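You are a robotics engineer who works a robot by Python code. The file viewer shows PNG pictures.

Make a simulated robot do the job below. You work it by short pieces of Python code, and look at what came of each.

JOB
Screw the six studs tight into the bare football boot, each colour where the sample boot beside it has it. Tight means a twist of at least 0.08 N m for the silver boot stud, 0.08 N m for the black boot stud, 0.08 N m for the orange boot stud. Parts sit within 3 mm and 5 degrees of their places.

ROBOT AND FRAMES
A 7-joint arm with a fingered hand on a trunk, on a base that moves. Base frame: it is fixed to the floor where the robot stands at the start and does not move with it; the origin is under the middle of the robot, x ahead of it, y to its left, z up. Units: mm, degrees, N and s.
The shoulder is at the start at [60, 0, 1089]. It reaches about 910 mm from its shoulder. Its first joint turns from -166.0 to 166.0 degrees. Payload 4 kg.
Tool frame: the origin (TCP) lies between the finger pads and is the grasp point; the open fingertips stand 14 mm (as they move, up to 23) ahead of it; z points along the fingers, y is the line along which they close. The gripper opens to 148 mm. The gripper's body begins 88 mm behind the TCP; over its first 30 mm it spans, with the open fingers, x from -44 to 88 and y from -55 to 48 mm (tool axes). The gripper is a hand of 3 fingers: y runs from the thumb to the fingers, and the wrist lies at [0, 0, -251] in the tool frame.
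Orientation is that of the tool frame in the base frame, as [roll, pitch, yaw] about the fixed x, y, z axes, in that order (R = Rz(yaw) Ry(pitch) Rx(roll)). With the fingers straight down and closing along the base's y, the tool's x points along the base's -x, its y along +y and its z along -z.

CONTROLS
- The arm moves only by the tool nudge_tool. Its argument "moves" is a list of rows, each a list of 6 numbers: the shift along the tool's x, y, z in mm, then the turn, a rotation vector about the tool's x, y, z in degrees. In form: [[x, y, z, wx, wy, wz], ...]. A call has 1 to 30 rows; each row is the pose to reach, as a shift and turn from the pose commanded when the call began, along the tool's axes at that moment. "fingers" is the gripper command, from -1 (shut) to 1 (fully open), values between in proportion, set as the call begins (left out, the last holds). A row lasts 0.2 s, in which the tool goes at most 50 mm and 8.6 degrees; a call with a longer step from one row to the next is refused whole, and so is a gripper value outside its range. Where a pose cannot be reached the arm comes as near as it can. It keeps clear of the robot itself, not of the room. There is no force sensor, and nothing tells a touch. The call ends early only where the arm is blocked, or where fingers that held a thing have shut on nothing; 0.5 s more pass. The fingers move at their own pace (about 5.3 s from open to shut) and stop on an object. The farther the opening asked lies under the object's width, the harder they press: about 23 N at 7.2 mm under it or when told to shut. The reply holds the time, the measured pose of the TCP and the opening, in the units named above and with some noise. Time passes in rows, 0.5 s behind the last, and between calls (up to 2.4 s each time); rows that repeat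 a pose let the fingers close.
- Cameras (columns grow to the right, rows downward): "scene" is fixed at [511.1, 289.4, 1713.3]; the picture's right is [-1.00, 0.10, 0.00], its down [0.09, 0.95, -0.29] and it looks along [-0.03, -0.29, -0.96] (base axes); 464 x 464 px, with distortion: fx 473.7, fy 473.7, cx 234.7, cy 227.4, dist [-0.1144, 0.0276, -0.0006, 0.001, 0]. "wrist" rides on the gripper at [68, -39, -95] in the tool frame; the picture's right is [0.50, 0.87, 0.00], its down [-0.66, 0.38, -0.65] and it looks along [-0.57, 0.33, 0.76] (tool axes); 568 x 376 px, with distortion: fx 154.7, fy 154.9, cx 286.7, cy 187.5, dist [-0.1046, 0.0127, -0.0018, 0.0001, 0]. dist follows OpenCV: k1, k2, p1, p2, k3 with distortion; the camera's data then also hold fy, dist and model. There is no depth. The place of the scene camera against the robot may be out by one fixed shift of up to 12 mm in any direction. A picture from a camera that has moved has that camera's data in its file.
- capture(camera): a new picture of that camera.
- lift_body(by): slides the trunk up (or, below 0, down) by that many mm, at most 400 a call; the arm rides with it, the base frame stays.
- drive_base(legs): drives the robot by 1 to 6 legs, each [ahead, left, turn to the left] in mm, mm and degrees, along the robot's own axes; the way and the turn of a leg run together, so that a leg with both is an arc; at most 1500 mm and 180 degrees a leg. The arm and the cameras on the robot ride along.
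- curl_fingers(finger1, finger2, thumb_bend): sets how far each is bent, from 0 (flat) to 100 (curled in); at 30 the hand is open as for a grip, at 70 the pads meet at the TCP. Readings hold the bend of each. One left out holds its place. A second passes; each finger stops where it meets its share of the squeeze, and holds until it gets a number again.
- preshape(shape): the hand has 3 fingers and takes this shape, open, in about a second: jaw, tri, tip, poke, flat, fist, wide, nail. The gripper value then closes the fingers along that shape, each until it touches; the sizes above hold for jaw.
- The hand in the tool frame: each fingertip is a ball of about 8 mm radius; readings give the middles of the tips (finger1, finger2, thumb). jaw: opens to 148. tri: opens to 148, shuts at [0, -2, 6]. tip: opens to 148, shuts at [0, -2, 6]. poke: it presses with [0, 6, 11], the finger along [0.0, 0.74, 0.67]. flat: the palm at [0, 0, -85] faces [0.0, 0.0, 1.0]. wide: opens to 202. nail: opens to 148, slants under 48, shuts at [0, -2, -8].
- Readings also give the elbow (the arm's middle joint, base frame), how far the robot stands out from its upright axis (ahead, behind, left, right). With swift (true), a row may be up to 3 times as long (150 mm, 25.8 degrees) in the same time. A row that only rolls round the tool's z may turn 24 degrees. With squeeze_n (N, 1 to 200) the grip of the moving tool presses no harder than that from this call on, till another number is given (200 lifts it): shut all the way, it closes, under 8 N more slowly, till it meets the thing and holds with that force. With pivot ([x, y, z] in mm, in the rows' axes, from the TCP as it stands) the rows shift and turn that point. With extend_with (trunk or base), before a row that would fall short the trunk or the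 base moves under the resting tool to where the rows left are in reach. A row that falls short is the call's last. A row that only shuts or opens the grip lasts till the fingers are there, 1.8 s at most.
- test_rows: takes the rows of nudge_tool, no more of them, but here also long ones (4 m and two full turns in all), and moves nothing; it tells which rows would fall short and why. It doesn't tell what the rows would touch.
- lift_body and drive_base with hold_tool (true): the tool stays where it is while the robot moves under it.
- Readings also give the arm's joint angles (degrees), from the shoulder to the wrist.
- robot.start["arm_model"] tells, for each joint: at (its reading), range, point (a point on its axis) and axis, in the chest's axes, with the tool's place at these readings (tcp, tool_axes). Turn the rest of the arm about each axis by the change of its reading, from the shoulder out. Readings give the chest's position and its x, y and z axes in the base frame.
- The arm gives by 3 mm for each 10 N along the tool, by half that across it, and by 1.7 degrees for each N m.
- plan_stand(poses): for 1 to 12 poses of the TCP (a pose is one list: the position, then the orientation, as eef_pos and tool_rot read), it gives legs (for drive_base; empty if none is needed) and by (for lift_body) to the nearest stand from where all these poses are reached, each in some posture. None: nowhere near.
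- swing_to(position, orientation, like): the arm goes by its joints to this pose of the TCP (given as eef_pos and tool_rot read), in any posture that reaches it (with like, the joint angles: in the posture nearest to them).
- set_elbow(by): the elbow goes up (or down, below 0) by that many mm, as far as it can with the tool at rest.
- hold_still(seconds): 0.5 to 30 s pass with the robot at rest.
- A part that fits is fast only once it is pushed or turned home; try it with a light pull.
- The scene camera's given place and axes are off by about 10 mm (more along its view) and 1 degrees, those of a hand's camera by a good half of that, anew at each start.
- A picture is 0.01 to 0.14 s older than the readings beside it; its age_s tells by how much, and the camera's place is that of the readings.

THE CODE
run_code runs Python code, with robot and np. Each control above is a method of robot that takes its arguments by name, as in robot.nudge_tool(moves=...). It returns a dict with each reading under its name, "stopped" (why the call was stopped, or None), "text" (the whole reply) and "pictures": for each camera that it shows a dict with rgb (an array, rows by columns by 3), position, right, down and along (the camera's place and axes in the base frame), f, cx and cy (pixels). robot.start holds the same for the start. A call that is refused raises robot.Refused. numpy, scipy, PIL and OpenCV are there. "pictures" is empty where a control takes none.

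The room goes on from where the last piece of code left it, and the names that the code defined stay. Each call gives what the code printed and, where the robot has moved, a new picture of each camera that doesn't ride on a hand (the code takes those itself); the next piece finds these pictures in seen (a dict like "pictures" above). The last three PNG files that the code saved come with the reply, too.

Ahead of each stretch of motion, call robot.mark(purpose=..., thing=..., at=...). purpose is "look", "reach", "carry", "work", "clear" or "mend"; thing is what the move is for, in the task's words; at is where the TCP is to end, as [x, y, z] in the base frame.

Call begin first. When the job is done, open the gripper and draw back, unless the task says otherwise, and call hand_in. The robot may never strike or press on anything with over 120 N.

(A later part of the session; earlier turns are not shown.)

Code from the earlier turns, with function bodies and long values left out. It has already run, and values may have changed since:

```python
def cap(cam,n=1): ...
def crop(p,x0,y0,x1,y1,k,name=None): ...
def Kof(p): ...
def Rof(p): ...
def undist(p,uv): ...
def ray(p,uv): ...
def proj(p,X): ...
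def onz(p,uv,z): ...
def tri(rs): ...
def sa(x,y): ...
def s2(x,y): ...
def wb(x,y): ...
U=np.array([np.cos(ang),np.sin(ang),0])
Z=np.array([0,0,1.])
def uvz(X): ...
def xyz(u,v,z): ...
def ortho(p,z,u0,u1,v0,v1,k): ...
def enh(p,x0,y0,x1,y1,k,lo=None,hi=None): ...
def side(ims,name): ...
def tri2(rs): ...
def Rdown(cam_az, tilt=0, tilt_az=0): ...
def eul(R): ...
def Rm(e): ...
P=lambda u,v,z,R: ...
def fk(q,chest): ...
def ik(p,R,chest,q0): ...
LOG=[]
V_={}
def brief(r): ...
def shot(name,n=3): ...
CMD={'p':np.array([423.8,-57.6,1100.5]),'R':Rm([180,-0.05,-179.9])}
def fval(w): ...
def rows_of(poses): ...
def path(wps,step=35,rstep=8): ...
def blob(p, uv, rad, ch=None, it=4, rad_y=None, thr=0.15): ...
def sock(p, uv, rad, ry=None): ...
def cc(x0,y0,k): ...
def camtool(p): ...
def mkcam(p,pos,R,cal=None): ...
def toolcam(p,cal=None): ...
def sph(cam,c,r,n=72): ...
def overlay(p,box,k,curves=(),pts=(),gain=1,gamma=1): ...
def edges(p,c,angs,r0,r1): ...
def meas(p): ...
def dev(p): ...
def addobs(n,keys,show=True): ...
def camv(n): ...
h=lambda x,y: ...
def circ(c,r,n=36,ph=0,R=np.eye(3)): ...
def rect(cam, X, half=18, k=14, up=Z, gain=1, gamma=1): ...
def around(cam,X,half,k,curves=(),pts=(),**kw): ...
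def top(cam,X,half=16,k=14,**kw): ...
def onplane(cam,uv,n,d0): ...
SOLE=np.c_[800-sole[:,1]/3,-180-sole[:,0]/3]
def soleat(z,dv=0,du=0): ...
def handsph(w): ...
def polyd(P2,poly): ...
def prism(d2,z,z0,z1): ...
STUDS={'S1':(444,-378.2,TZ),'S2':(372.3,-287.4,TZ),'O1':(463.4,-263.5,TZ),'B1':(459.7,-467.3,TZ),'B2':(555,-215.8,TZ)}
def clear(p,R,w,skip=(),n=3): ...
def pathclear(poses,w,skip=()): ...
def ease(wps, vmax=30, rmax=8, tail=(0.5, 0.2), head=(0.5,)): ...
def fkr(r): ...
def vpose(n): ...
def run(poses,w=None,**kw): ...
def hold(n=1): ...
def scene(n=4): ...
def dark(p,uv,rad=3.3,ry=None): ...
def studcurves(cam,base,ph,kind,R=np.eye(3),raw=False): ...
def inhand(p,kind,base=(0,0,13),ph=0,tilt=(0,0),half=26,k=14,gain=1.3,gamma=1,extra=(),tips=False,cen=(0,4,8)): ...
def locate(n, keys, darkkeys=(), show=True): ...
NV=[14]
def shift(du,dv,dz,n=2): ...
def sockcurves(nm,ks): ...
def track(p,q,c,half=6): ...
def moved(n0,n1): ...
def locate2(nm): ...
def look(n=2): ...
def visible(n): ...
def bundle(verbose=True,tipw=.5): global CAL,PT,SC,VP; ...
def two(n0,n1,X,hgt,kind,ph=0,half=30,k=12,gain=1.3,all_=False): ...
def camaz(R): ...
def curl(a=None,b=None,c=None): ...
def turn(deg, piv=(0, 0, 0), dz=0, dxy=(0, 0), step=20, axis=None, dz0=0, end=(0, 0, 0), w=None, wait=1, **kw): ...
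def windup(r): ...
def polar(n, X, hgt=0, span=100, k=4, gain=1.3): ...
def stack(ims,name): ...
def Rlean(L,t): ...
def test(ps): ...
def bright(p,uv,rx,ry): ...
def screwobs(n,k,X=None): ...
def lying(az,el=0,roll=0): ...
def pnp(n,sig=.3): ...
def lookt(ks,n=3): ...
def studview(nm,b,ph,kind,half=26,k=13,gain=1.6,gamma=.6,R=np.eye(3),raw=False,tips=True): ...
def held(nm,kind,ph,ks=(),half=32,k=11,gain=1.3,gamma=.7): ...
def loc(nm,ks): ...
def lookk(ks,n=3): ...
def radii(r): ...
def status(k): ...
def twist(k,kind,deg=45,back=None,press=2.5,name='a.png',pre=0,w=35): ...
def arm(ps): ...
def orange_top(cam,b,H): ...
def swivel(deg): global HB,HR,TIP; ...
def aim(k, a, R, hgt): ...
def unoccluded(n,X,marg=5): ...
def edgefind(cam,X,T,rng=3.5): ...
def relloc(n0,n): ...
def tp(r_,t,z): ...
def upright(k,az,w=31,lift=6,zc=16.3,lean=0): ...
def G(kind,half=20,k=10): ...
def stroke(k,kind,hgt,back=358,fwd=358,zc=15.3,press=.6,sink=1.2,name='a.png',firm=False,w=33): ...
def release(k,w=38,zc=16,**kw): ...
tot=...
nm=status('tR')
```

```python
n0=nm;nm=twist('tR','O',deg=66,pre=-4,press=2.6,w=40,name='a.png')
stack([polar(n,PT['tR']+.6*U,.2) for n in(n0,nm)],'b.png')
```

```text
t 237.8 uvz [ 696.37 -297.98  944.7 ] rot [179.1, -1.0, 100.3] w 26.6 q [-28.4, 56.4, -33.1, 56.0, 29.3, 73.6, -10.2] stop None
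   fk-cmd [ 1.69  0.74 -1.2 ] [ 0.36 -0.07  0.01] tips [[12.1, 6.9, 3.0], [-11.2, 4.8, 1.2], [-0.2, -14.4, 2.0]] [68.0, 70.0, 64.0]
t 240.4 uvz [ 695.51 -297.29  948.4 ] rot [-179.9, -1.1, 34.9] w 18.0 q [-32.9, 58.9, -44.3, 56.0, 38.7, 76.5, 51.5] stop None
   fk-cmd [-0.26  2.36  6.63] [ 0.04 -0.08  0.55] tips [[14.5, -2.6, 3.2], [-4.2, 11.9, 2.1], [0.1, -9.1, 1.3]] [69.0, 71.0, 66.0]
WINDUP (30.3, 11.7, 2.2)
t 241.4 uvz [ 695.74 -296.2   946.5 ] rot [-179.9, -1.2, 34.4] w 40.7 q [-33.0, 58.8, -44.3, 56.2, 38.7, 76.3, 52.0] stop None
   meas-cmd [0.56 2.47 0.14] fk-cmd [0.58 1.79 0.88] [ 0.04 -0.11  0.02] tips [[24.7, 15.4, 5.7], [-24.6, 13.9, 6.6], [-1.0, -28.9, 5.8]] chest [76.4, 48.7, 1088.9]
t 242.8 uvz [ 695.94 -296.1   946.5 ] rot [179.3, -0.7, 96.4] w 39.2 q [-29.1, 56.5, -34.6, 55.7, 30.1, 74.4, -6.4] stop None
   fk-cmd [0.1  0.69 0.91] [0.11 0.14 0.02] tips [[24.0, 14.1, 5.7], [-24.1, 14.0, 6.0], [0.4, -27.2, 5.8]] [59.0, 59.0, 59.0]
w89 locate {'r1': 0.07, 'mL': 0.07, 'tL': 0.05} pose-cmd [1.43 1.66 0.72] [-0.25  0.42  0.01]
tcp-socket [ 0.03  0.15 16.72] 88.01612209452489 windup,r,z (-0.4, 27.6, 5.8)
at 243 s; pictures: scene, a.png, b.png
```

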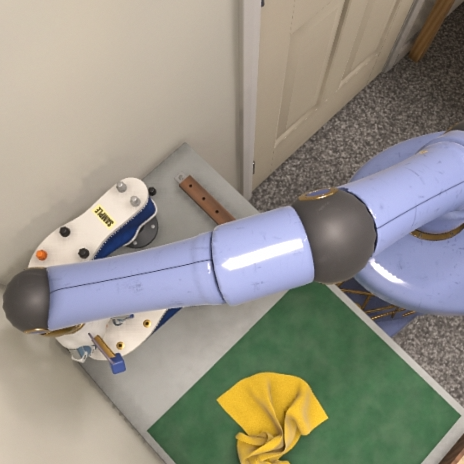

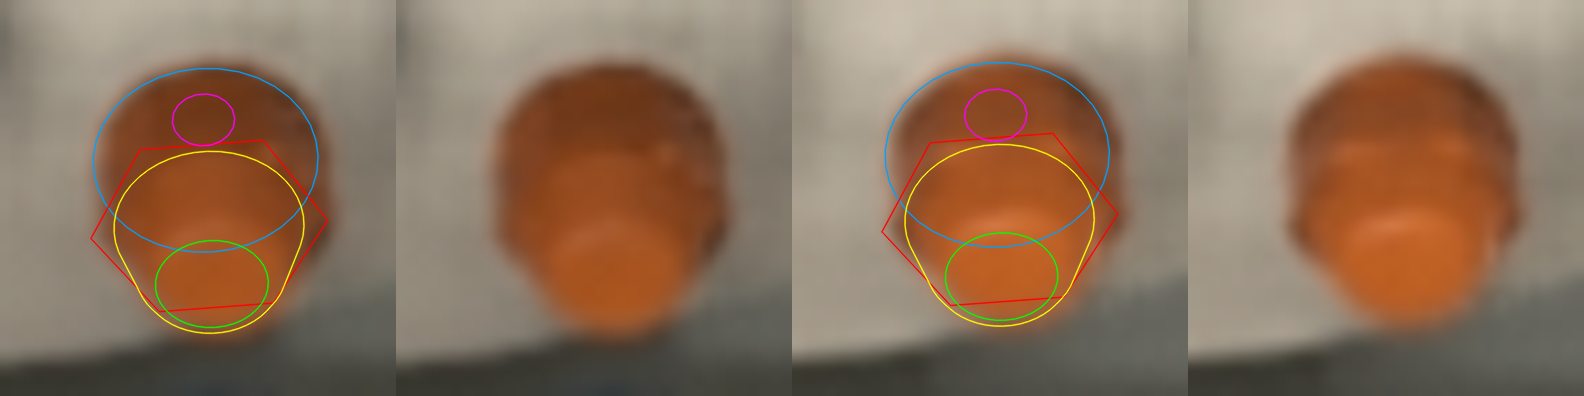

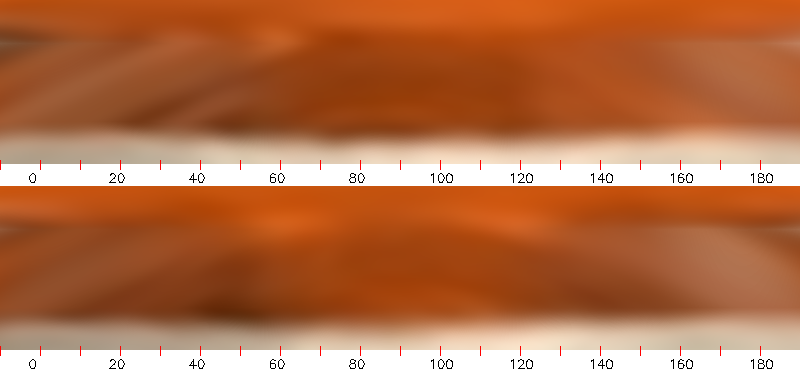

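```python
import inspect
STUDS['Oa']=(*uvz(PT['tR'])[:2],930.)
nm=status('tR')
print(LOG[-1]['fingertips'],LOG[-1]['joint angles'])
p=V_[nm]
crop(p,0,0,568,376,2,'a.png')
side(studview(nm,PT['tR'],90,'O',half=26,k=11,gain=1.1,gamma=1),'b.png')
s=scene();crop(s,0,0,464,464,2,'c.png')
for r in LOG[-10:]: print(r['time'] if 'time' in r else '',r['fingertips'],r.get('opening'))
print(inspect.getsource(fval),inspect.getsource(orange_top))
```

```text
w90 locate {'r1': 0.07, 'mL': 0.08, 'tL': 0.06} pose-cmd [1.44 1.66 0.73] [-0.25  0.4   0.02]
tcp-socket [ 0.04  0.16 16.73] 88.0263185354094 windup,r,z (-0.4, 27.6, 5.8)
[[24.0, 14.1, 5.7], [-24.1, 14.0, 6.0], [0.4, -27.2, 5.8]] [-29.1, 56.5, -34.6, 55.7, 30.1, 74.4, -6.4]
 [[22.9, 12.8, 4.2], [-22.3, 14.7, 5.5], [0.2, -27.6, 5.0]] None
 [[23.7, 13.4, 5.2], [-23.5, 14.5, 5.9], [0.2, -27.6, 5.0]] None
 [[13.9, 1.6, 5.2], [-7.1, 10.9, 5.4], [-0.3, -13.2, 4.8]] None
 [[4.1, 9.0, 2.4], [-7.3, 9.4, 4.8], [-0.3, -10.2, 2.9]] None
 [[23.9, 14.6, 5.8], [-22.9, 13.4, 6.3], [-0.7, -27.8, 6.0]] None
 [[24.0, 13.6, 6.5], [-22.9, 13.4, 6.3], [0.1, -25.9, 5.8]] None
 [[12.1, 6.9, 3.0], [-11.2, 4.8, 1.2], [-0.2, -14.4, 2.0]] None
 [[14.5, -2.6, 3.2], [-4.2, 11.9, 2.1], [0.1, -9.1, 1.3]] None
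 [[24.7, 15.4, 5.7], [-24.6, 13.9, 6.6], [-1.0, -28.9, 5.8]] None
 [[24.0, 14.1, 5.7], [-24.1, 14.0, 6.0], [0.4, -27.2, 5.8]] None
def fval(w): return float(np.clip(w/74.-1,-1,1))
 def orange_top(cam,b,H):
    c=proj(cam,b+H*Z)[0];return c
at 243 s; pictures: a.png, b.png, c.png
```

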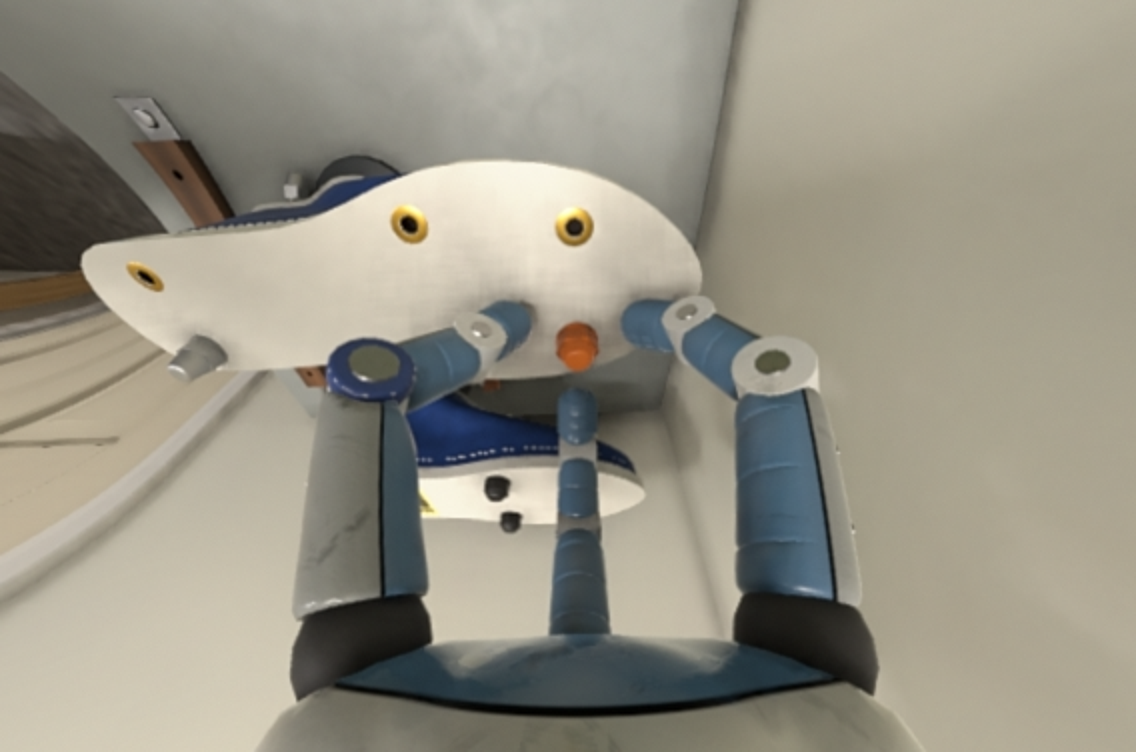

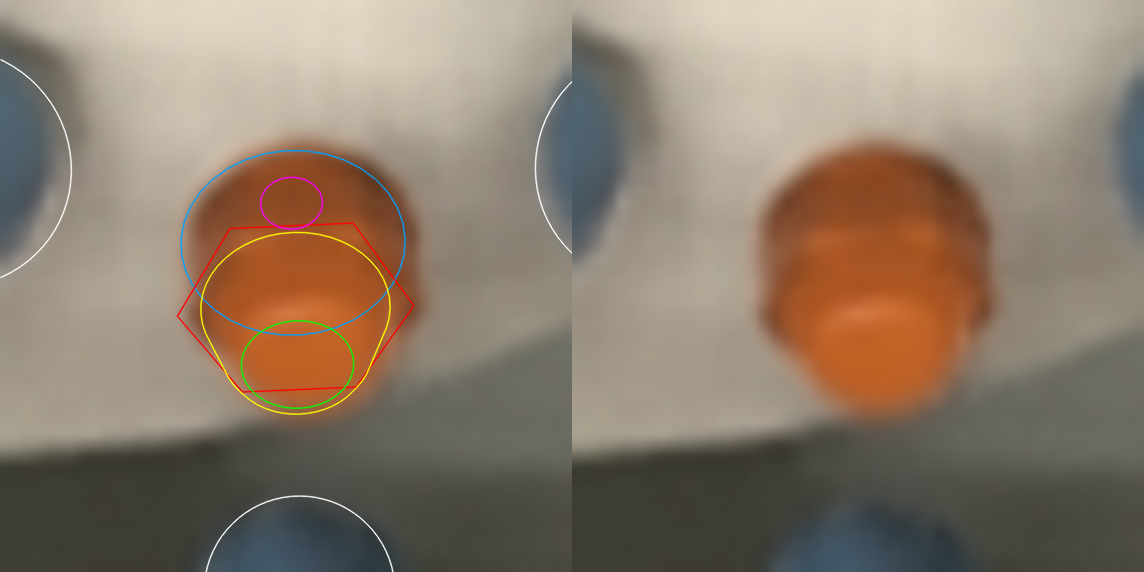

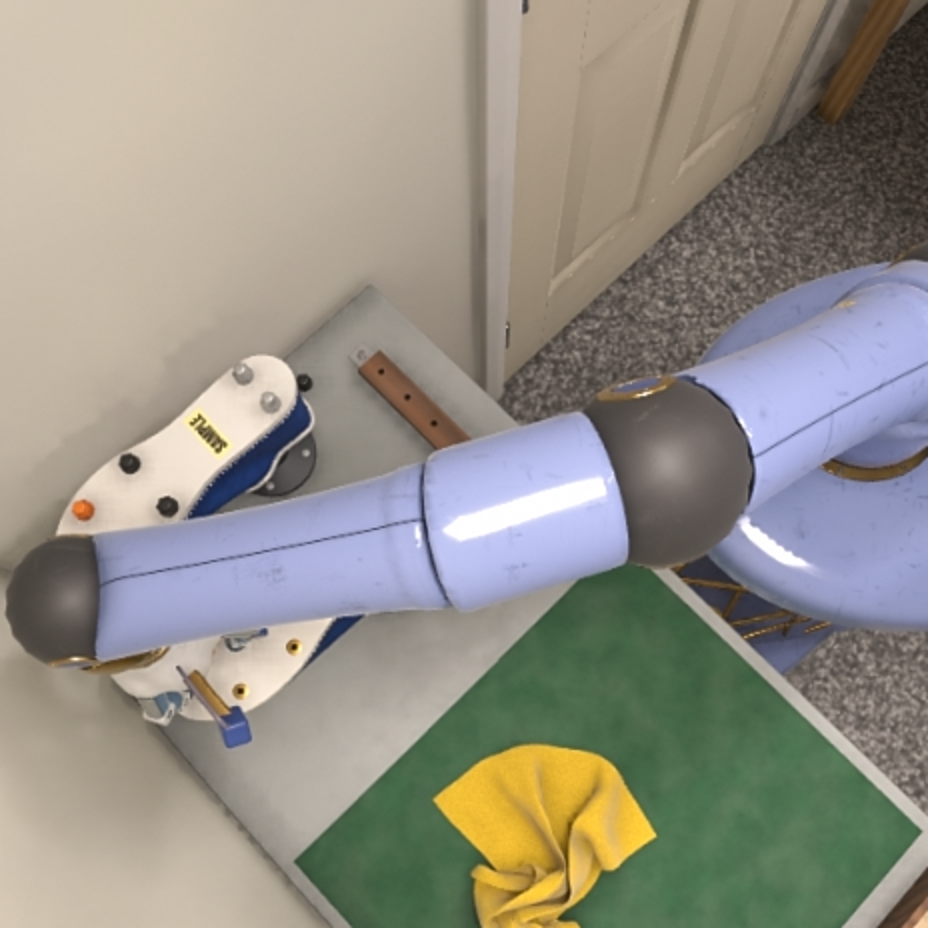

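```python
print(LOG[-1].keys())
for i,r in enumerate(LOG):
    if 'cmd' not in r: continue
    c=uvz(r['cmd'][0])
    for k in ('hR','mR','tR'):
        d=c-uvz(PT[k])
        if np.linalg.norm(d)<25: print(i,k,d.round(1),uvz(fkr(r)[0]-PT[k]).round(1),round(camaz(r['cmd'][1])),r['fingertips'],windup(r))
```

```text
.3 -1.  15.1] [ 0.4  0.2 14.4] 47 [[12.2, 5.8, 5.1], [-12.2, 8.8, 6.2], [0.3, -13.2, 5.9]] (3.2, 13.9, 5.7)
40 hR [-0.3 -1.  15.1] [ 0.4 -0.7 14.8] 357 [[12.2, 5.8, 5.1], [-12.4, 6.6, 6.0], [0.3, -13.2, 5.9]] (0.4, 13.6, 5.7)
41 hR [-0.3 -1.  15.1] [ 0.6  0.4 18.3] 307 [[11.1, 1.2, 3.9], [-8.0, 8.4, 4.3], [0.2, -9.9, 4.7]] (13.6, 10.8, 4.3)
42 hR [-0.9 -1.6 15.1] [ 0.1 -0.9 14.1] 67 [[18.8, 11.2, 5.9], [-19.4, 10.8, 5.9], [0.0, -21.6, 6.3]] (-0.6, 21.9, 6.0)
43 hR [-1.2 -0.8 14.3] [-2.1 -0.  13.5] 55 [[18.8, 11.2, 5.9], [-19.4, 10.8, 5.9], [0.3, -20.6, 5.9]] (-0.8, 21.6, 5.9)
44 hR [-1.2 -0.8 14.3] [-1.5  0.2 13. ] 55 [[13.4, 7.6, 4.8], [-11.8, 5.9, 4.2], [-0.5, -12.6, 5.2]] (-0.2, 13.8, 4.7)
45 hR [-1.2 -0.8 18.8] [-0.3  0.3 18.7] 55 [[9.0, 5.2, 3.0], [-9.5, 4.2, 3.0], [0.0, -11.4, 2.5]] (-2.0, 10.7, 2.8)
46 hR [-0.3 -0.8 14.5] [ 0.8  1.  14.6] 55 [[17.6, 9.8, 5.6], [-17.7, 10.2, 6.7], [-0.2, -19.4, 6.6]] (0.5, 20.0, 6.3)
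47 hR [-0.3 -1.  12. ] [ 0.7  1.  14. ] 39 [[12.7, 5.2, 4.8], [-11.6, 8.9, 4.5], [-0.9, -12.7, 5.1]] (6.5, 13.7, 4.8)
48 hR [-0.3 -1.  12. ] [-0.9  1.6 14.1] 23 [[13.4, 2.4, 5.2], [-8.5, 9.3, 4.4], [-0.9, -12.7, 5.1]] (14.0, 12.9, 4.9)
49 hR [-0.3 -1.  12. ] [ 1.5  1.4 14.2] 7 [[11.6, 2.0, 4.2], [-10.4, 9.4, 3.5], [-0.9, -12.7, 5.1]] (11.9, 12.8, 4.3)
50 hR [-0.3 -1.  14.8] [ 0.1  0.2 16. ] 67 [[17.2, 11.5, 6.6], [-19.1, 10.9, 6.8], [-0.5, -21.1, 6.1]] (-0.9, 21.2, 6.5)
51 hR [-0.6 -1.3 14.8] [-0.9 -1.4 16.2] 109 [[18.3, 11.3, 5.9], [-19.1, 10.9, 6.8], [-0.8, -22.7, 6.7]] (0.0, 22.1, 6.5)
52 hR [-0.6 -1.3 12. ] [ 0.5  0.5 15.1] 39 [[10.8, -3.0, 1.3], [-6.6, 12.2, 3.8], [-0.1, -12.7, 3.9]] (25.8, 12.3, 3.0)
53 hR [-0.6 -1.3 16. ] [-1.8 -0.  16.3] 81 [[19.6, 11.4, 7.2], [-21.5, 12.0, 7.1], [-0.3, -22.5, 6.6]] (-0.1, 23.3, 7.0)
58 mR [-1.2  2.  20.6] [-1.4  1.6 21.6] 199 [[15.0, 7.5, 5.4], [-14.5, 6.9, 3.7], [0.2, -10.7, 3.7]] (-0.6, 14.6, 4.3)
59 mR [-0.8  2.  15. ] [-1.3  2.8 16.5] 199 [[14.5, 5.2, 4.2], [-14.5, 6.9, 3.7], [-0.3, -10.9, 4.2]] (2.4, 14.2, 4.0)
60 mR [-0.8  2.  15. ] [-1.4  2.7 16.5] 199 [[18.1, 7.0, 5.5], [-17.7, 7.0, 3.4], [-0.4, -15.2, 4.4]] (0.7, 17.8, 4.4)
61 mR [-0.5 -0.3 16.3] [-1.7  0.1 17.3] 240 [[21.2, 12.7, 5.7], [-21.6, 11.7, 6.0], [0.8, -23.4, 6.1]] (-1.5, 24.2, 5.9)
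62 mR [-0.3  0.2 15.3] [-1.7 -0.3 16.9] 240 [[13.4, 6.5, 5.3], [-13.4, 7.7, 5.3], [0.0, -15.3, 4.7]] (1.3, 15.2, 5.1)
63 mR [-0.3  0.2 13.7] [-1.4 -0.5 15.2] 250 [[12.7, 7.2, 4.2], [-11.8, 6.8, 4.4], [-0.2, -13.9, 5.2]] (0.4, 14.0, 4.6)
64 mR [-0.3  0.2 14.9] [-0.6 -0.8 15.4] 250 [[19.1, 11.3, 6.4], [-18.8, 10.9, 5.1], [-0.1, -24.3, 5.2]] (-0.1, 22.7, 5.6)
65 mR [-0.7  0.9 12.6] [-2.1  1.6 14. ] 252 [[12.0, 6.2, 4.7], [-9.8, 6.0, 4.8], [0.2, -14.7, 2.4]] (1.1, 13.2, 4.0)
66 mR [-0.7  0.9 14.5] [ 0.1  1.  15.6] 252 [[14.9, 7.4, 4.7], [-12.3, 7.1, 3.4], [0.2, -14.7, 2.4]] (1.1, 15.2, 3.5)
67 mR [-1.5  0.5 12. ] [-2.  -0.3 16.6] 342 [[9.6, 5.4, 2.5], [-9.4, 3.0, 1.8], [-0.2, -10.0, 0.2]] (-3.3, 10.3, 1.5)
68 mR [-1.5  0.5 16. ] [-1.1  0.2 16.1] 342 [[23.6, 13.5, 6.0], [-22.9, 13.1, 5.8], [-0.6, -27.0, 6.4]] (0.4, 26.9, 6.1)
69 mR [-1.5  0.5 14.8] [-0.5  1.6 14.5] 252 [[23.0, 13.2, 5.6], [-23.1, 13.2, 6.2], [-0.6, -27.0, 6.4]] (0.4, 26.7, 6.1)
70 mR [-1.5 -0.2 14.3] [-1.1  1.1 14.6] 231 [[18.2, 10.4, 6.1], [-17.9, 9.9, 6.8], [0.4, -20.8, 5.3]] (-0.6, 20.7, 6.1)
71 mR [-1.5 -0.2 12.3] [ 1.2 -2.2 14.3] 1 [[12.5, -5.1, 5.0], [8.5, 7.2, -0.3], [0.7, -18.3, 5.1]] (39.8, 10.8, 3.3)
72 mR [-1.5 -0.2 23. ] [-0.8  0.3 23.1] 1 [[22.2, 13.6, 7.0], [-22.0, 13.6, 5.8], [0.0, -26.0, 6.6]] (0.1, 26.0, 6.5)
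73 mR [-1.5 -0.2 15. ] [-1.  -0.5 15.7] 76 [[22.2, 13.6, 7.0], [-22.8, 12.2, 5.6], [-0.5, -24.7, 6.2]] (-0.8, 25.5, 6.3)
74 mR [-1.1 -0.4 13.5] [-0.3 -0.5 14.4] 76 [[16.5, 10.1, 5.1], [-16.4, 9.8, 6.3], [0.4, -20.1, 6.0]] (-0.6, 19.5, 5.8)
75 mR [-1.1 -0.4 11. ] [-1.3 -0.6 14.9] 31 [[13.7, 1.3, 3.5], [-8.3, 16.3, 5.1], [0.2, -14.5, 5.4]] (20.4, 15.3, 4.7)
76 mR [-1.1 -0.4 16. ] [-1.1 -0.3 17.5] 31 [[17.4, 4.9, 3.5], [-12.7, 16.9, 6.5], [0.4, -20.0, 5.0]] (12.3, 19.6, 5.0)
77 mR [-1.1 -0.4 16. ] [-1.  -0.1 17.5] 31 [[26.3, 15.2, 5.3], [-25.1, 14.8, 6.2], [0.2, -28.3, 5.8]] (0.0, 29.3, 5.8)
78 mR [-1.1 -0.4 16. ] [-0.9  0.5 16.9] 76 [[26.3, 15.2, 5.3], [-25.1, 14.8, 6.2], [0.2, -28.3, 5.8]] (0.0, 29.3, 5.8)
79 mR [-0.8 -0.9 13.4] [-0.6  0.7 13.4] 72 [[17.2, 9.9, 4.1], [-17.2, 9.8, 3.7], [-0.2, -21.8, 5.4]] (0.1, 20.5, 4.4)
80 mR [-0.8 -0.9 11.9] [-1.3  0.8 14.8] 352 [[12.3, -3.9, 0.9], [-2.3, 12.3, 0.4], [-0.1, -9.1, -1.1]] (36.4, 11.0, 0.1)
81 mR [-0.8 -0.9 16. ] [ 0.3 -0.7 14.5] 352 [[24.5, 14.4, 6.3], [-24.9, 14.7, 6.0], [-0.2, -30.1, 6.6]] (0.2, 29.1, 6.3)
82 mR [-0.8 -0.9 16. ] [-0.8 -0.7 14.2] 76 [[24.5, 14.4, 6.3], [-24.9, 14.7, 6.0], [-0.2, -29.6, 6.1]] (0.2, 29.0, 6.1)
87 tR [-2.7 -3.3 22.8] [-0.4 -2.4 22.1] 294 [[13.8, 5.8, 4.8], [-15.1, 6.4, 5.1], [-0.1, -11.3, 2.8]] (-0.1, 14.2, 4.2)
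88 tR [-1.4 -2.9 20.5] [ 0.1 -1.8 20.6] 294 [[13.8, 5.8, 4.8], [-15.1, 6.4, 5.1], [-0.1, -11.3, 2.8]] (-0.1, 14.2, 4.2)
89 tR [-0.5 -2.7 17.5] [ 1.3 -2.7 17.4] 294 [[13.8, 5.8, 4.8], [-13.9, 6.0, 5.4], [-0.1, -11.3, 2.8]] (0.3, 13.8, 4.3)
90 tR [-0.5 -2.7 17.5] [ 0.6 -2.6 16.8] 294 [[18.0, 7.8, 5.3], [-18.2, 7.7, 5.2], [0.8, -16.3, 5.3]] (-1.0, 18.5, 5.3)
91 tR [-0.8 -0.3 16.3] [ 0.6  0.2 16.7] 315 [[19.7, 10.6, 6.0], [-20.0, 12.2, 5.9], [-0.3, -23.3, 5.9]] (1.3, 23.0, 5.9)
92 tR [-0.8 -0.3 16.3] [ 1.   0.6 15. ] 257 [[19.7, 10.6, 6.0], [-20.0, 12.2, 5.9], [-0.3, -23.3, 5.9]] (1.3, 23.0, 5.9)
93 tR [-0.8 -0.3 16.3] [ 0.6  0.3 15.4] 257 [[12.9, 7.8, 5.7], [-11.8, 7.0, 5.0], [0.2, -14.1, 4.9]] (-0.5, 14.3, 5.2)
94 tR [-0.8 -0.3 13.8] [-0.3  0.9 13.5] 261 [[13.1, 7.5, 4.7], [-12.3, 6.1, 5.0], [0.2, -14.1, 4.9]] (-1.4, 14.3, 4.9)
95 tR [-0.8 -0.3 15.8] [-0.2  0.5 14.3] 261 [[15.6, 9.5, 6.6], [-14.9, 8.2, 6.0], [-0.3, -18.5, 5.3]] (-0.5, 17.9, 6.0)
96 tR [-0.8 -0.3 15.8] [ 0.2  0.7 14.3] 261 [[24.7, 14.1, 5.9], [-25.2, 13.6, 6.6], [-0.6, -28.8, 6.2]] (-0.1, 28.6, 6.2)
97 tR [-0.8 -0.3 15.3] [-0.7 -0.2 16.4] 259 [[24.3, 13.5, 6.3], [-25.2, 13.6, 6.6], [0.0, -27.6, 4.9]] (-0.2, 28.0, 5.9)
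98 tR [-0.5 -0.4 13.5] [-0.9 -1.7 14.8] 261 [[12.1, 6.2, 5.6], [-12.9, 7.7, 5.2], [-0.2, -14.6, 5.3]] (1.5, 14.4, 5.4)
99 tR [-0.5 -0.4 15.1] [-0.  -0.7 16.4] 261 [[21.0, 11.0, 5.1], [-21.1, 12.1, 5.0], [-0.3, -25.3, 6.1]] (0.9, 24.4, 5.4)
100 tR [-0.5 -0.4 14.6] [-0.3 -0.9 15.4] 219 [[22.2, 12.7, 4.3], [-23.8, 13.8, 5.1], [-0.6, -26.9, 4.7]] (0.5, 26.7, 4.7)
101 tR [-0.8 -0.1 12.7] [-0.5 -1.5 14.8] 9 [[12.1, 5.7, 5.2], [-10.4, 7.2, 5.1], [-0.5, -12.5, 4.7]] (3.9, 12.8, 5.0)
102 tR [-0.8 -0.1 12.4] [-0.7 -1.2 13.9] 317 [[12.1, 5.7, 5.2], [-10.1, 7.2, 5.5], [-0.8, -14.2, 5.1]] (4.4, 13.3, 5.3)
103 tR [-0.8 -0.1 12.1] [-0.1 -0.3 13.8] 265 [[12.4, 7.4, 4.8], [-10.9, 6.9, 4.7], [-0.8, -14.2, 5.1]] (1.5, 13.9, 4.9)
104 tR [-0.8 -0.1 14.9] [-0.5 -0.8 15. ] 265 [[22.9, 12.8, 4.2], [-22.3, 14.7, 5.5], [0.2, -27.6, 5.0]] (1.2, 26.8, 4.9)
105 tR [-0.8 -0.1 14.4] [ 0.3 -0.4 15.6] 148 [[23.7, 13.4, 5.2], [-23.5, 14.5, 5.9], [0.2, -27.6, 5.0]] (0.6, 27.5, 5.4)
106 tR [-1.4 -0.5 12.3] [-0.   0.6 13.8] 58 [[13.9, 1.6, 5.2], [-7.1, 10.9, 5.4], [-0.3, -13.2, 4.8]] (17.4, 13.2, 5.1)
107 tR [-1.4 -0.5 12.1] [ 1.2 -2.7 17.8] 22 [[4.1, 9.0, 2.4], [-7.3, 9.4, 4.8], [-0.3, -10.2, 2.9]] (-2.1, 10.1, 3.4)
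108 tR [-1.4 -0.5 17.5] [-1.3  0.4 17.2] 22 [[23.9, 14.6, 5.8], [-22.9, 13.4, 6.3], [-0.7, -27.8, 6.0]] (0.1, 27.4, 6.0)
109 tR [-1.4 -0.5 15. ] [-0.4  1.7 14.7] 88 [[24.0, 13.6, 6.5], [-22.9, 13.4, 6.3], [0.1, -25.9, 5.8]] (0.2, 26.7, 6.2)
110 tR [-1.4 -1.5 14.3] [ 0.3 -0.8 13.1] 92 [[12.1, 6.9, 3.0], [-11.2, 4.8, 1.2], [-0.2, -14.4, 2.0]] (-1.7, 13.5, 2.1)
111 tR [-1.4 -1.5 11.7] [-1.7  0.9 18.4] 26 [[14.5, -2.6, 3.2], [-4.2, 11.9, 2.1], [0.1, -9.1, 1.3]] (30.3, 11.7, 2.2)
112 tR [-1.4 -1.5 16. ] [-0.8  0.3 16.9] 26 [[24.7, 15.4, 5.7], [-24.6, 13.9, 6.6], [-1.0, -28.9, 5.8]] (-0.2, 28.8, 6.0)
113 tR [-1.4 -1.5 16. ] [-1.3 -0.8 16.9] 88 [[24.0, 14.1, 5.7], [-24.1, 14.0, 6.0], [0.4, -27.2, 5.8]] (-0.4, 27.6, 5.8)
at 243 s; pictures: none, as the robot has not moved
```

```python
robot.mark(purpose='work',thing='orange boot stud',at=list(PT['tR']+14.5*Z))
n0='w%d'%NV[0]
run(shift(.5,0,-1.9,1))
nm=status('tR')
```

```text
t 243.3 uvz [ 696.77 -296.51  945.  ] rot [179.2, -0.6, 96.3] w 39.2 q [-29.1, 56.6, -34.6, 55.7, 30.1, 74.2, -6.3] stop None
   meas-cmd [1.09 2.17 0.54] fk-cmd [-0.09  0.3   1.92] [-0.    0.08 -0.08] tips [[24.0, 14.1, 5.7], [-24.1, 14.0, 6.0], [0.4, -27.2, 5.8]] chest [76.3, 48.6, 1089.1]
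w91 locate {'r1': 0.04, 'mL': 0.03, 'tL': 0.05} pose-cmd [0.97 1.44 1.37] [-0.23  0.36  0.1 ]
tcp-socket [ 0.07 -0.06 15.47] 88.10045113685429 windup,r,z (-0.4, 27.6, 5.8)
at 243 s; pictures: scene
```

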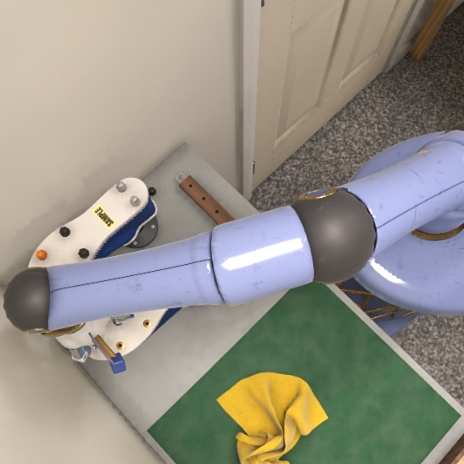

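```python
n0='w91'
r=turn(52,w=0,wait=4,dz0=-2.8,step=12);print('WINDUP',windup(r))
nm=status('tR')
side(studview(n0,PT['tR']+.6*U,90,'O',**G('O'))+studview(nm,PT['tR']+.6*U,90,'O',**G('O')),'a.png')
```

```text
t 246.8 uvz [ 696.86 -298.49  948.9 ] rot [179.9, -1.5, 44.6] w 13.8 q [-32.6, 58.9, -43.7, 55.9, 38.4, 76.2, 41.8] stop None
   fk-cmd [0.36 2.7  5.41] [ 0.11 -0.2   0.37] tips [[12.0, -1.7, 3.7], [-4.8, 10.9, 4.6], [0.2, -8.7, 2.2]] [70.0, 70.0, 67.0]
WINDUP (27.1, 10.6, 3.5)
w92 locate {'r1': 0.54, 'r2': 1.23, 'tL': 0.01} pose-cmd [1.28 1.51 5.95] [ 0.02 -0.32  0.65]
tcp-socket [ 0.38  0.01 17.25] 36.656466685175296 windup,r,z (27.1, 10.6, 3.5)
at 247 s; pictures: scene, a.png
```

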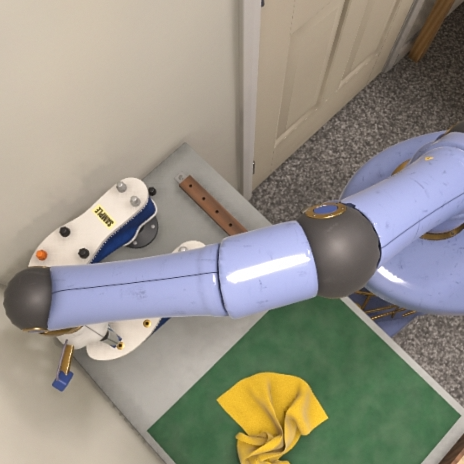

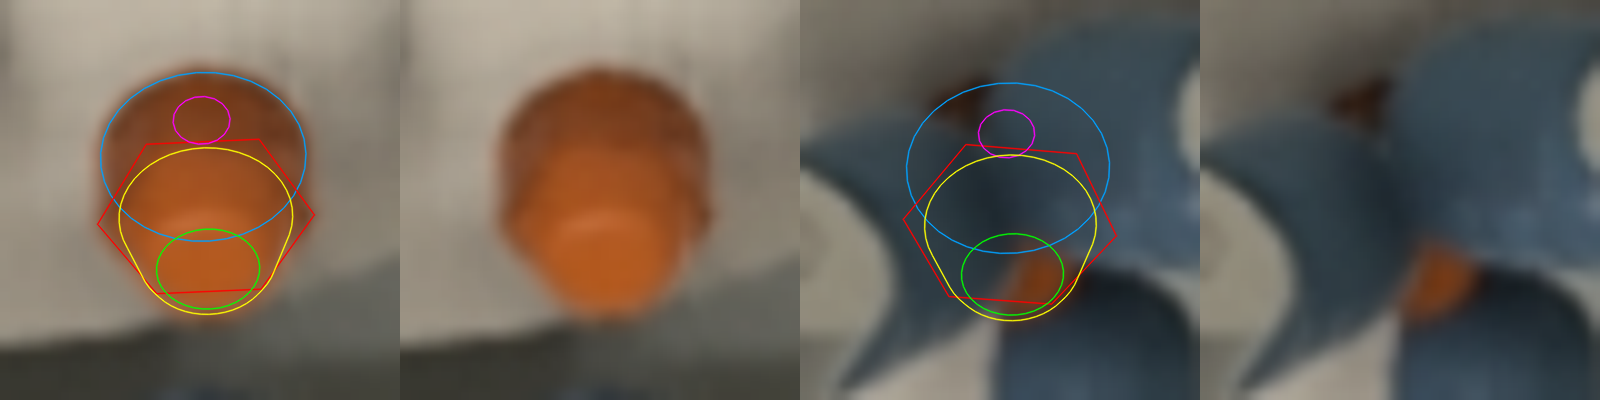

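```python
robot.mark(purpose='clear',thing='orange boot stud',at=list(PT['tR']+18*Z))
release('tR',40,17)
nm=status('tR')
stack([polar('w91',PT['tR']+.6*U),polar(nm,PT['tR']+.6*U)],'b.png')
side(studview('w91',PT['tR']+.6*U,90,'O',**G('O'))+studview(nm,PT['tR']+.6*U,90,'O',**G('O')),'c.png')
```

```text
t 247.9 uvz [ 696.95 -298.05  947.2 ] rot [179.9, -1.0, 44.7] w 41.6 q [-32.5, 59.1, -43.7, 55.5, 38.2, 76.6, 42.1] stop None
   meas-cmd [ 1.28  0.62 -0.16] fk-cmd [ 0.07  0.91 -0.27] [0.12 0.21 0.26] tips [[25.0, 14.2, 5.9], [-24.5, 14.2, 6.1], [0.6, -28.9, 6.5]] chest [76.4, 48.6, 1090.4]
w93 locate {'r1': 0.76, 'r2': 1.36, 'tL': 0.03} pose-cmd [ 1.13  1.48 -0.95] [0.06 0.13 0.42]
tcp-socket [ 0.23 -0.02 16.05] 36.42388655788294 windup,r,z (-0.2, 28.7, 6.2)
at 248 s; pictures: scene, b.png, c.png
```

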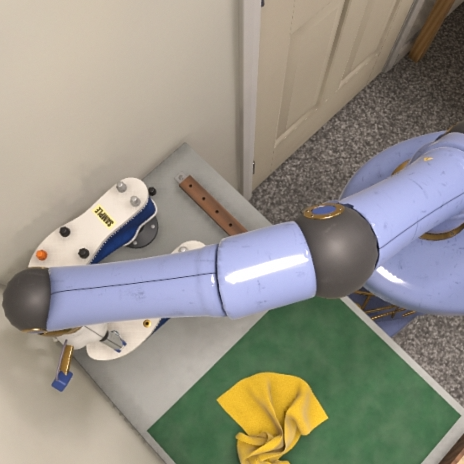

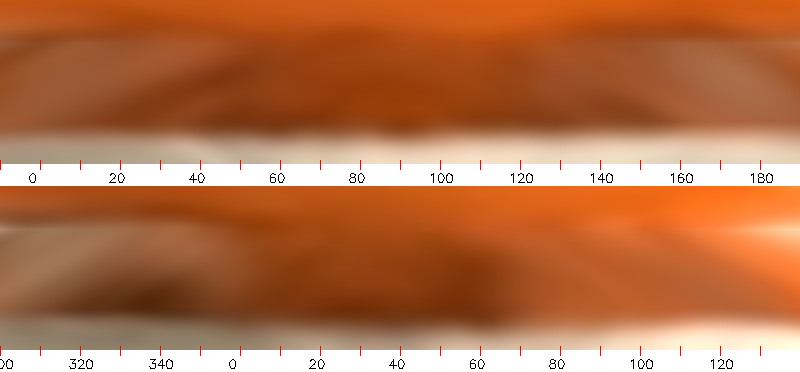

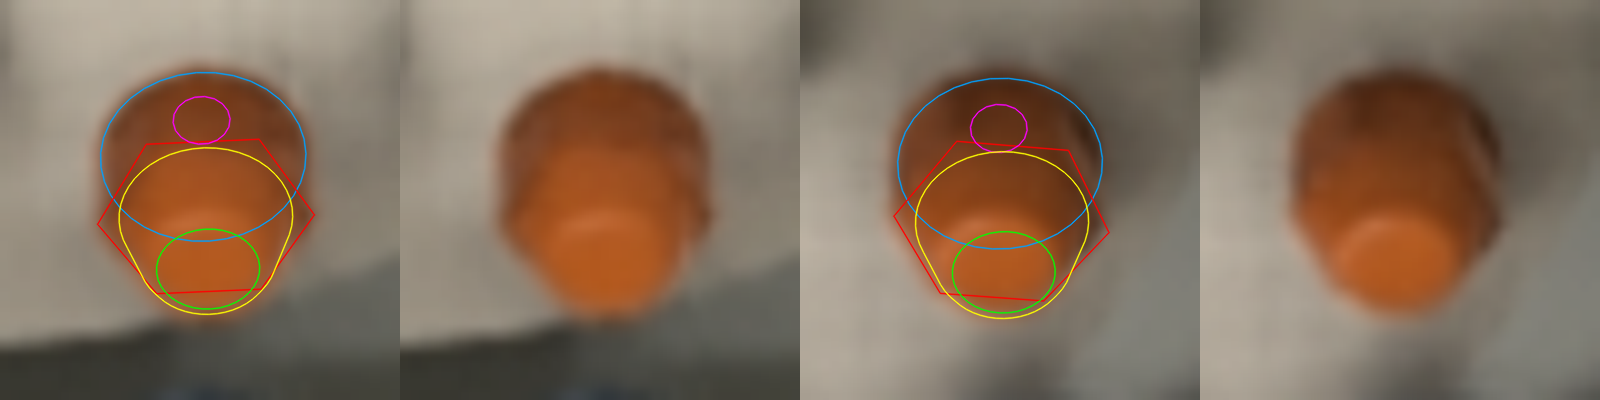

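```python
PIN=np.array([0,8.2,5.5])
B1=xyz(459.7,-467.3,785)
for L in (111,121,131,136,141,151):
    for t in (35,42,50,56,62):
        R=Rlean(L,t);p=B1+6*Z-R@PIN
        print(L,t,clear(p,R,27,skip=('B1',),n=4))
print(SOLE)
print({k:uvz(v).round(1) for k,v in PT.items()})
for n in V_:
    try:
        c=camv(n);print(n,uvz(c['position']).round(),end='; ')
    except Exception as e: pass
```

```text
111 35 [(-7.4, 'sample', 'palm z-87'), (1.6, 'table', 'f0 z6'), (12.2, 'sample stand', 'f1 z-3'), (15.3, 'rack', 'f0 z-27')]
111 42 [(-0.7, 'sample', 'palm z-87'), (1.4, 'table', 'f0 z6'), (10.4, 'rack', 'f0 z-33'), (11.7, 'sample stand', 'f1 z-7')]
111 50 [(1.2, 'table', 'f0 z6'), (4.7, 'rack', 'f0 z-38'), (8.4, 'sample', 'palm z-87'), (10.8, 'sample stand', 'f1 z-7')]
111 56 [(-0.2, 'rack', 'f0 z-38'), (1.1, 'table', 'f0 z6'), (9.6, 'sample stand', 'f1 z-22'), (13.3, 'sample', 'f2 z-44')]
111 62 [(-5.1, 'rack', 'f0 z-44'), (1.0, 'table', 'f0 z6'), (7.8, 'sample stand', 'f1 z-27'), (14.0, 'sample', 'f2 z-33')]
121 35 [(0.3, 'sample', 'palm z-87'), (1.6, 'table', 'f0 z6'), (9.3, 'side wall', 'cam'), (14.1, 'sample stand', 'f1 z1')]
121 42 [(1.4, 'table', 'f0 z6'), (8.2, 'sample', 'palm z-87'), (13.9, 'sample stand', 'f1 z1'), (15.8, 'rack', 'f0 z-33')]
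121 50 [(1.2, 'table', 'f0 z6'), (9.3, 'rack', 'f0 z-44'), (13.6, 'sample stand', 'f1 z-3'), (14.5, 'sample', 'f2 z-44')]
121 56 [(1.1, 'table', 'f0 z6'), (4.3, 'rack', 'f0 z-44'), (13.3, 'sample stand', 'f1 z-3'), (14.5, 'sample', 'f2 z-44')]
121 62 [(-0.0, 'rack', 'f0 z-44'), (1.0, 'table', 'f0 z6'), (13.0, 'sample stand', 'f1 z-7'), (15.3, 'sample', 'f2 z-27')]
131 35 [(-3.0, 'side wall', 'cam'), (1.6, 'table', 'f0 z6'), (7.1, 'sample', 'palm z-87'), (15.9, 'sample stand', 'f1 z6')]
131 42 [(1.4, 'table', 'f0 z6'), (7.4, 'side wall', 'cam'), (14.3, 'sample', 'f2 z-52'), (15.8, 'sample stand', 'f1 z6')]
131 50 [(1.2, 'table', 'f0 z6'), (14.2, 'sample', 'f2 z-44'), (15.6, 'sample stand', 'f1 z6'), (17.5, 'rack', 'f0 z-44')]
131 56 [(1.1, 'table', 'f0 z6'), (12.6, 'rack', 'f0 z-52'), (15.2, 'sample', 'f2 z-33'), (15.5, 'sample stand', 'f1 z6')]
131 62 [(1.0, 'table', 'f0 z6'), (7.4, 'rack', 'f0 z-52'), (15.4, 'sample stand', 'f1 z6'), (15.9, 'sample', 'f2 z-17')]
136 35 [(-8.9, 'side wall', 'cam'), (1.6, 'table', 'f0 z6'), (10.1, 'sample', 'palm z-87'), (16.8, 'sample stand', 'f1 z6')]
136 42 [(0.7, 'side wall', 'cam'), (1.4, 'table', 'f0 z6'), (13.5, 'sample', 'f2 z-44'), (16.6, 'sample stand', 'f1 z6')]
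136 50 [(1.2, 'table', 'f0 z6'), (11.3, 'side wall', 'cam'), (14.0, 'sample', 'f2 z-44'), (16.4, 'sample stand', 'f1 z6')]
136 56 [(1.1, 'table', 'f0 z6'), (15.2, 'sample', 'f2 z-27'), (16.3, 'sample stand', 'f1 z6'), (17.0, 'rack', 'f0 z-52')]
136 62 [(1.0, 'table', 'f0 z6'), (9.8, 'rack', 'palm z-87'), (16.0, 'sample', 'f2 z-17'), (16.2, 'sample stand', 'f1 z6')]
141 35 [(-14.4, 'side wall', 'cam'), (1.6, 'table', 'f0 z6'), (11.5, 'sample', 'f2 z-44'), (17.8, 'sample stand', 'f1 z6')]
141 42 [(-5.8, 'side wall', 'cam'), (1.4, 'table', 'f0 z6'), (12.4, 'sample', 'f2 z-44'), (17.6, 'sample stand', 'f1 z6')]
141 50 [(1.2, 'table', 'f0 z6'), (3.7, 'side wall', 'cam'), (13.9, 'sample', 'f2 z-44'), (17.4, 'sample stand', 'f1 z6')]
141 56 [(1.1, 'table', 'f0 z6'), (10.4, 'side wall', 'cam'), (15.1, 'sample', 'f2 z-17'), (17.2, 'sample stand', 'f1 z6')]
141 62 [(1.0, 'table', 'f0 z6'), (9.8, 'rack', 'palm z-87'), (15.8, 'sample', 'f2 z-12'), (16.7, 'side wall', 'cam')]
151 35 [(-24.5, 'side wall', 'cam'), (1.6, 'table', 'f0 z6'), (7.6, 'sample', 'f2 z-44'), (20.2, 'sample stand', 'f1 z6')]
151 42 [(-17.9, 'side wall', 'cam'), (1.4, 'table', 'f0 z6'), (10.2, 'sample', 'f2 z-44'), (20.0, 'sample stand', 'f1 z6')]
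151 50 [(-10.7, 'side wall', 'cam'), (1.2, 'table', 'f0 z6'), (13.0, 'sample', 'f2 z-12'), (19.7, 'sample stand', 'f1 z6')]
151 56 [(-5.6, 'side wall', 'cam'), (1.1, 'table', 'f0 z6'), (14.2, 'rack', 'f1 z-52'), (14.2, 'sample', 'f2 z-12')]
151 62 [(-0.8, 'side wall', 'cam'), (1.0, 'table', 'f0 z6'), (8.5, 'rack', 'f1 z-61'), (15.5, 'sample', 'f2 z-12')]
[[ 481.67 -272.67]
 [ 485.   -286.67]
 [ 495.   -297.33]
 [ 511.67 -302.67]
 [ 546.67 -303.33]
 [ 586.67 -303.33]
 [ 610.   -307.33]
 [ 636.67 -315.  ]
 [ 666.67 -317.67]
 [ 693.33 -315.  ]
 [ 715.   -306.67]
 [ 738.33 -291.67]
 [ 746.67 -275.  ]
 [ 740.67 -260.  ]
 [ 720.   -243.33]
 [ 696.67 -232.67]
 [ 670.   -229.  ]
 [ 643.33 -230.67]
 [ 613.33 -237.33]
 [ 590.   -239.33]
 [ 550.   -236.  ]
 [ 516.67 -235.  ]
 [ 498.33 -239.33]
 [ 485.67 -253.33]]
{'r1': array([ 394.6, -417.1,  792. ]), 'r2': array([ 395.6, -377.1,  792.1]), 'r3': array([ 396.6, -337.2,  792. ]), 'r4': array([ 397.5, -297.2,  792. ]), 'r5': array([ 398.5, -257.2,  792. ]), 'hR': array([ 514.8, -289. ,  930.4]), 'hL': array([ 515.8, -251. ,  930.4]), 'mR': array([ 640.9, -300. ,  930.4]), 'mL': array([ 642.2, -246.1,  930.3]), 'tR': array([ 696.6, -297.2,  930.4]), 'tL': array([ 698.2, -251.2,  930.4]), 'S1': array([ 442.5, -378.8,  802.3]), 'S2': array([ 370.5, -288.5,  803.1]), 'O1': array([ 461.2, -263.6,  798.1]), 'corner': array([ 329.1, -504. ,  776.7]), 'kLF': array([ 384.5, -197. ,  791.1]), 'bFL': array([ 513.9, -245.1,  790.4]), 'sFL': array([ 509.9, -409.5,  790.5]), 'sRL': array([ 559.6, -410.7,  790.2]), 'r6': array([ 399.5, -217.3,  792.1]), 'kLB': array([ 416. , -197.6,  790.9]), 'bFR': array([ 513.1, -294.5,  789.5]), 'sFR': array([ 509.3, -460. ,  790.6]), 'bRL': array([ 563.6, -246.3,  790.4])}
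w0 [ 132. -289. 1194.]; w1 [ 222. -298. 1193.]; w2 [ 323. -380. 1057.]; w3 [ 355. -399.  955.]; w3a [ 356. -399.  955.]; w4 [ 365. -368.  914.]; w5 [ 369. -367.  888.]; w6 [ 369. -367.  888.]; w7 [ 440. -336. 1064.]; w8 [ 331. -216.  915.]; w9 [ 327. -220.  889.]; w10 [ 328. -220.  888.]; w11 [ 324. -219.  890.]; w12 [ 325. -219.  890.]; w13 [ 465. -344. 1056.]; w14 [ 465. -348. 1040.]; w15 [ 463. -348. 1040.]; w16 [ 463. -348. 1037.]; w17 [ 462. -348. 1037.]; w18 [ 455. -237. 1036.]; w19 [ 586. -255. 1036.]; w20 [ 487. -364. 1036.]; w21 [ 487. -363. 1039.]; w22 [ 486. -363. 1036.]; w23 [ 485. -364. 1036.]; w24 [ 484. -364. 1037.]; w25 [ 521. -213. 1039.]; w26 [ 465. -345. 1039.]; w27 [ 465. -346. 1040.]; w28 [ 465. -346. 1040.]; w29 [ 465. -346. 1040.]; w30 [ 528. -214. 1041.]; w31 [ 481. -359. 1040.]; w32 [ 468. -348. 1039.]; w33 [ 469. -349. 1039.]; w34 [ 478. -355. 1038.]; w35 [ 475. -355. 1039.]; w36 [ 478. -355. 1042.]; w37 [ 579. -249. 1038.]; w38 [ 540. -216. 1038.]; w39 [ 540. -216. 1038.]; w40 [ 566. -232. 1037.]; w41 [ 591. -293. 1038.]; w42 [ 562. -348. 1041.]; w43 [ 544. -220. 1038.]; w44 [ 556. -227. 1037.]; w45 [ 556. -227. 1036.]; w46 [ 557. -226. 1041.]; w47 [ 558. -226. 1038.]; w48 [ 574. -240. 1037.]; w49 [ 584. -258. 1037.]; w50 [ 591. -278. 1037.]; w51 [ 544. -219. 1038.]; w52 [ 526. -214. 1039.]; w53 [ 489. -150.  911.]; w54 [ 489. -165.  887.]; w55 [ 489. -166.  887.]; w56 [ 580. -247. 1047.]; w57 [ 575. -248. 1039.]; w58 [ 575. -248. 1033.]; w59 [ 575. -248. 1033.]; w60 [ 603. -367. 1039.]; w61 [ 604. -366. 1039.]; w62 [ 617. -372. 1038.]; w63 [ 617. -372. 1038.]; w64 [ 617. -371. 1037.]; w65 [ 620. -372. 1038.]; w66 [ 711. -321. 1041.]; w67 [ 618. -371. 1038.]; w68 [ 717. -299. 1038.]; w69 [ 659. -226. 1039.]; w70 [ 659. -226. 1040.]; w71 [ 658.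 -226. 1038.]; w72 [ 401. -330.  911.]; w73 [ 418. -331.  889.]; w74 [ 419. -331.  889.]; w75 [ 653. -360. 1051.]; w76 [ 658. -366. 1045.]; w77 [ 659. -365. 1043.]; w78 [ 660. -366. 1040.]; w79 [ 660. -366. 1040.]; w80 [ 679. -371. 1038.]; w81 [ 684. -371. 1037.]; w82 [ 681. -372. 1038.]; w83 [ 683. -373. 1037.]; w84 [ 636. -346. 1037.]; w85 [ 769. -284. 1039.]; w86 [ 631. -257. 1037.]; w87 [ 734. -232. 1038.]; w88 [ 696. -220. 1038.]; w89 [ 697. -221. 1039.]; w90 [ 697. -221. 1039.]; w91 [ 697. -221. 1038.]; w92 [ 755. -251. 1042.]; w93 [ 756. -252. 1040.];
at 248 s; pictures: none, as the robot has not moved
```

```python
for n,f_ in (('w8','a.png'),('w72','b.png'),('w53','c.png')):
    overlay(V_[n],(0,0,568,376),3,gain=1.2,gamma=.7).save(f_)
```

```text
at 248 s; pictures: a.png, b.png, c.png
```

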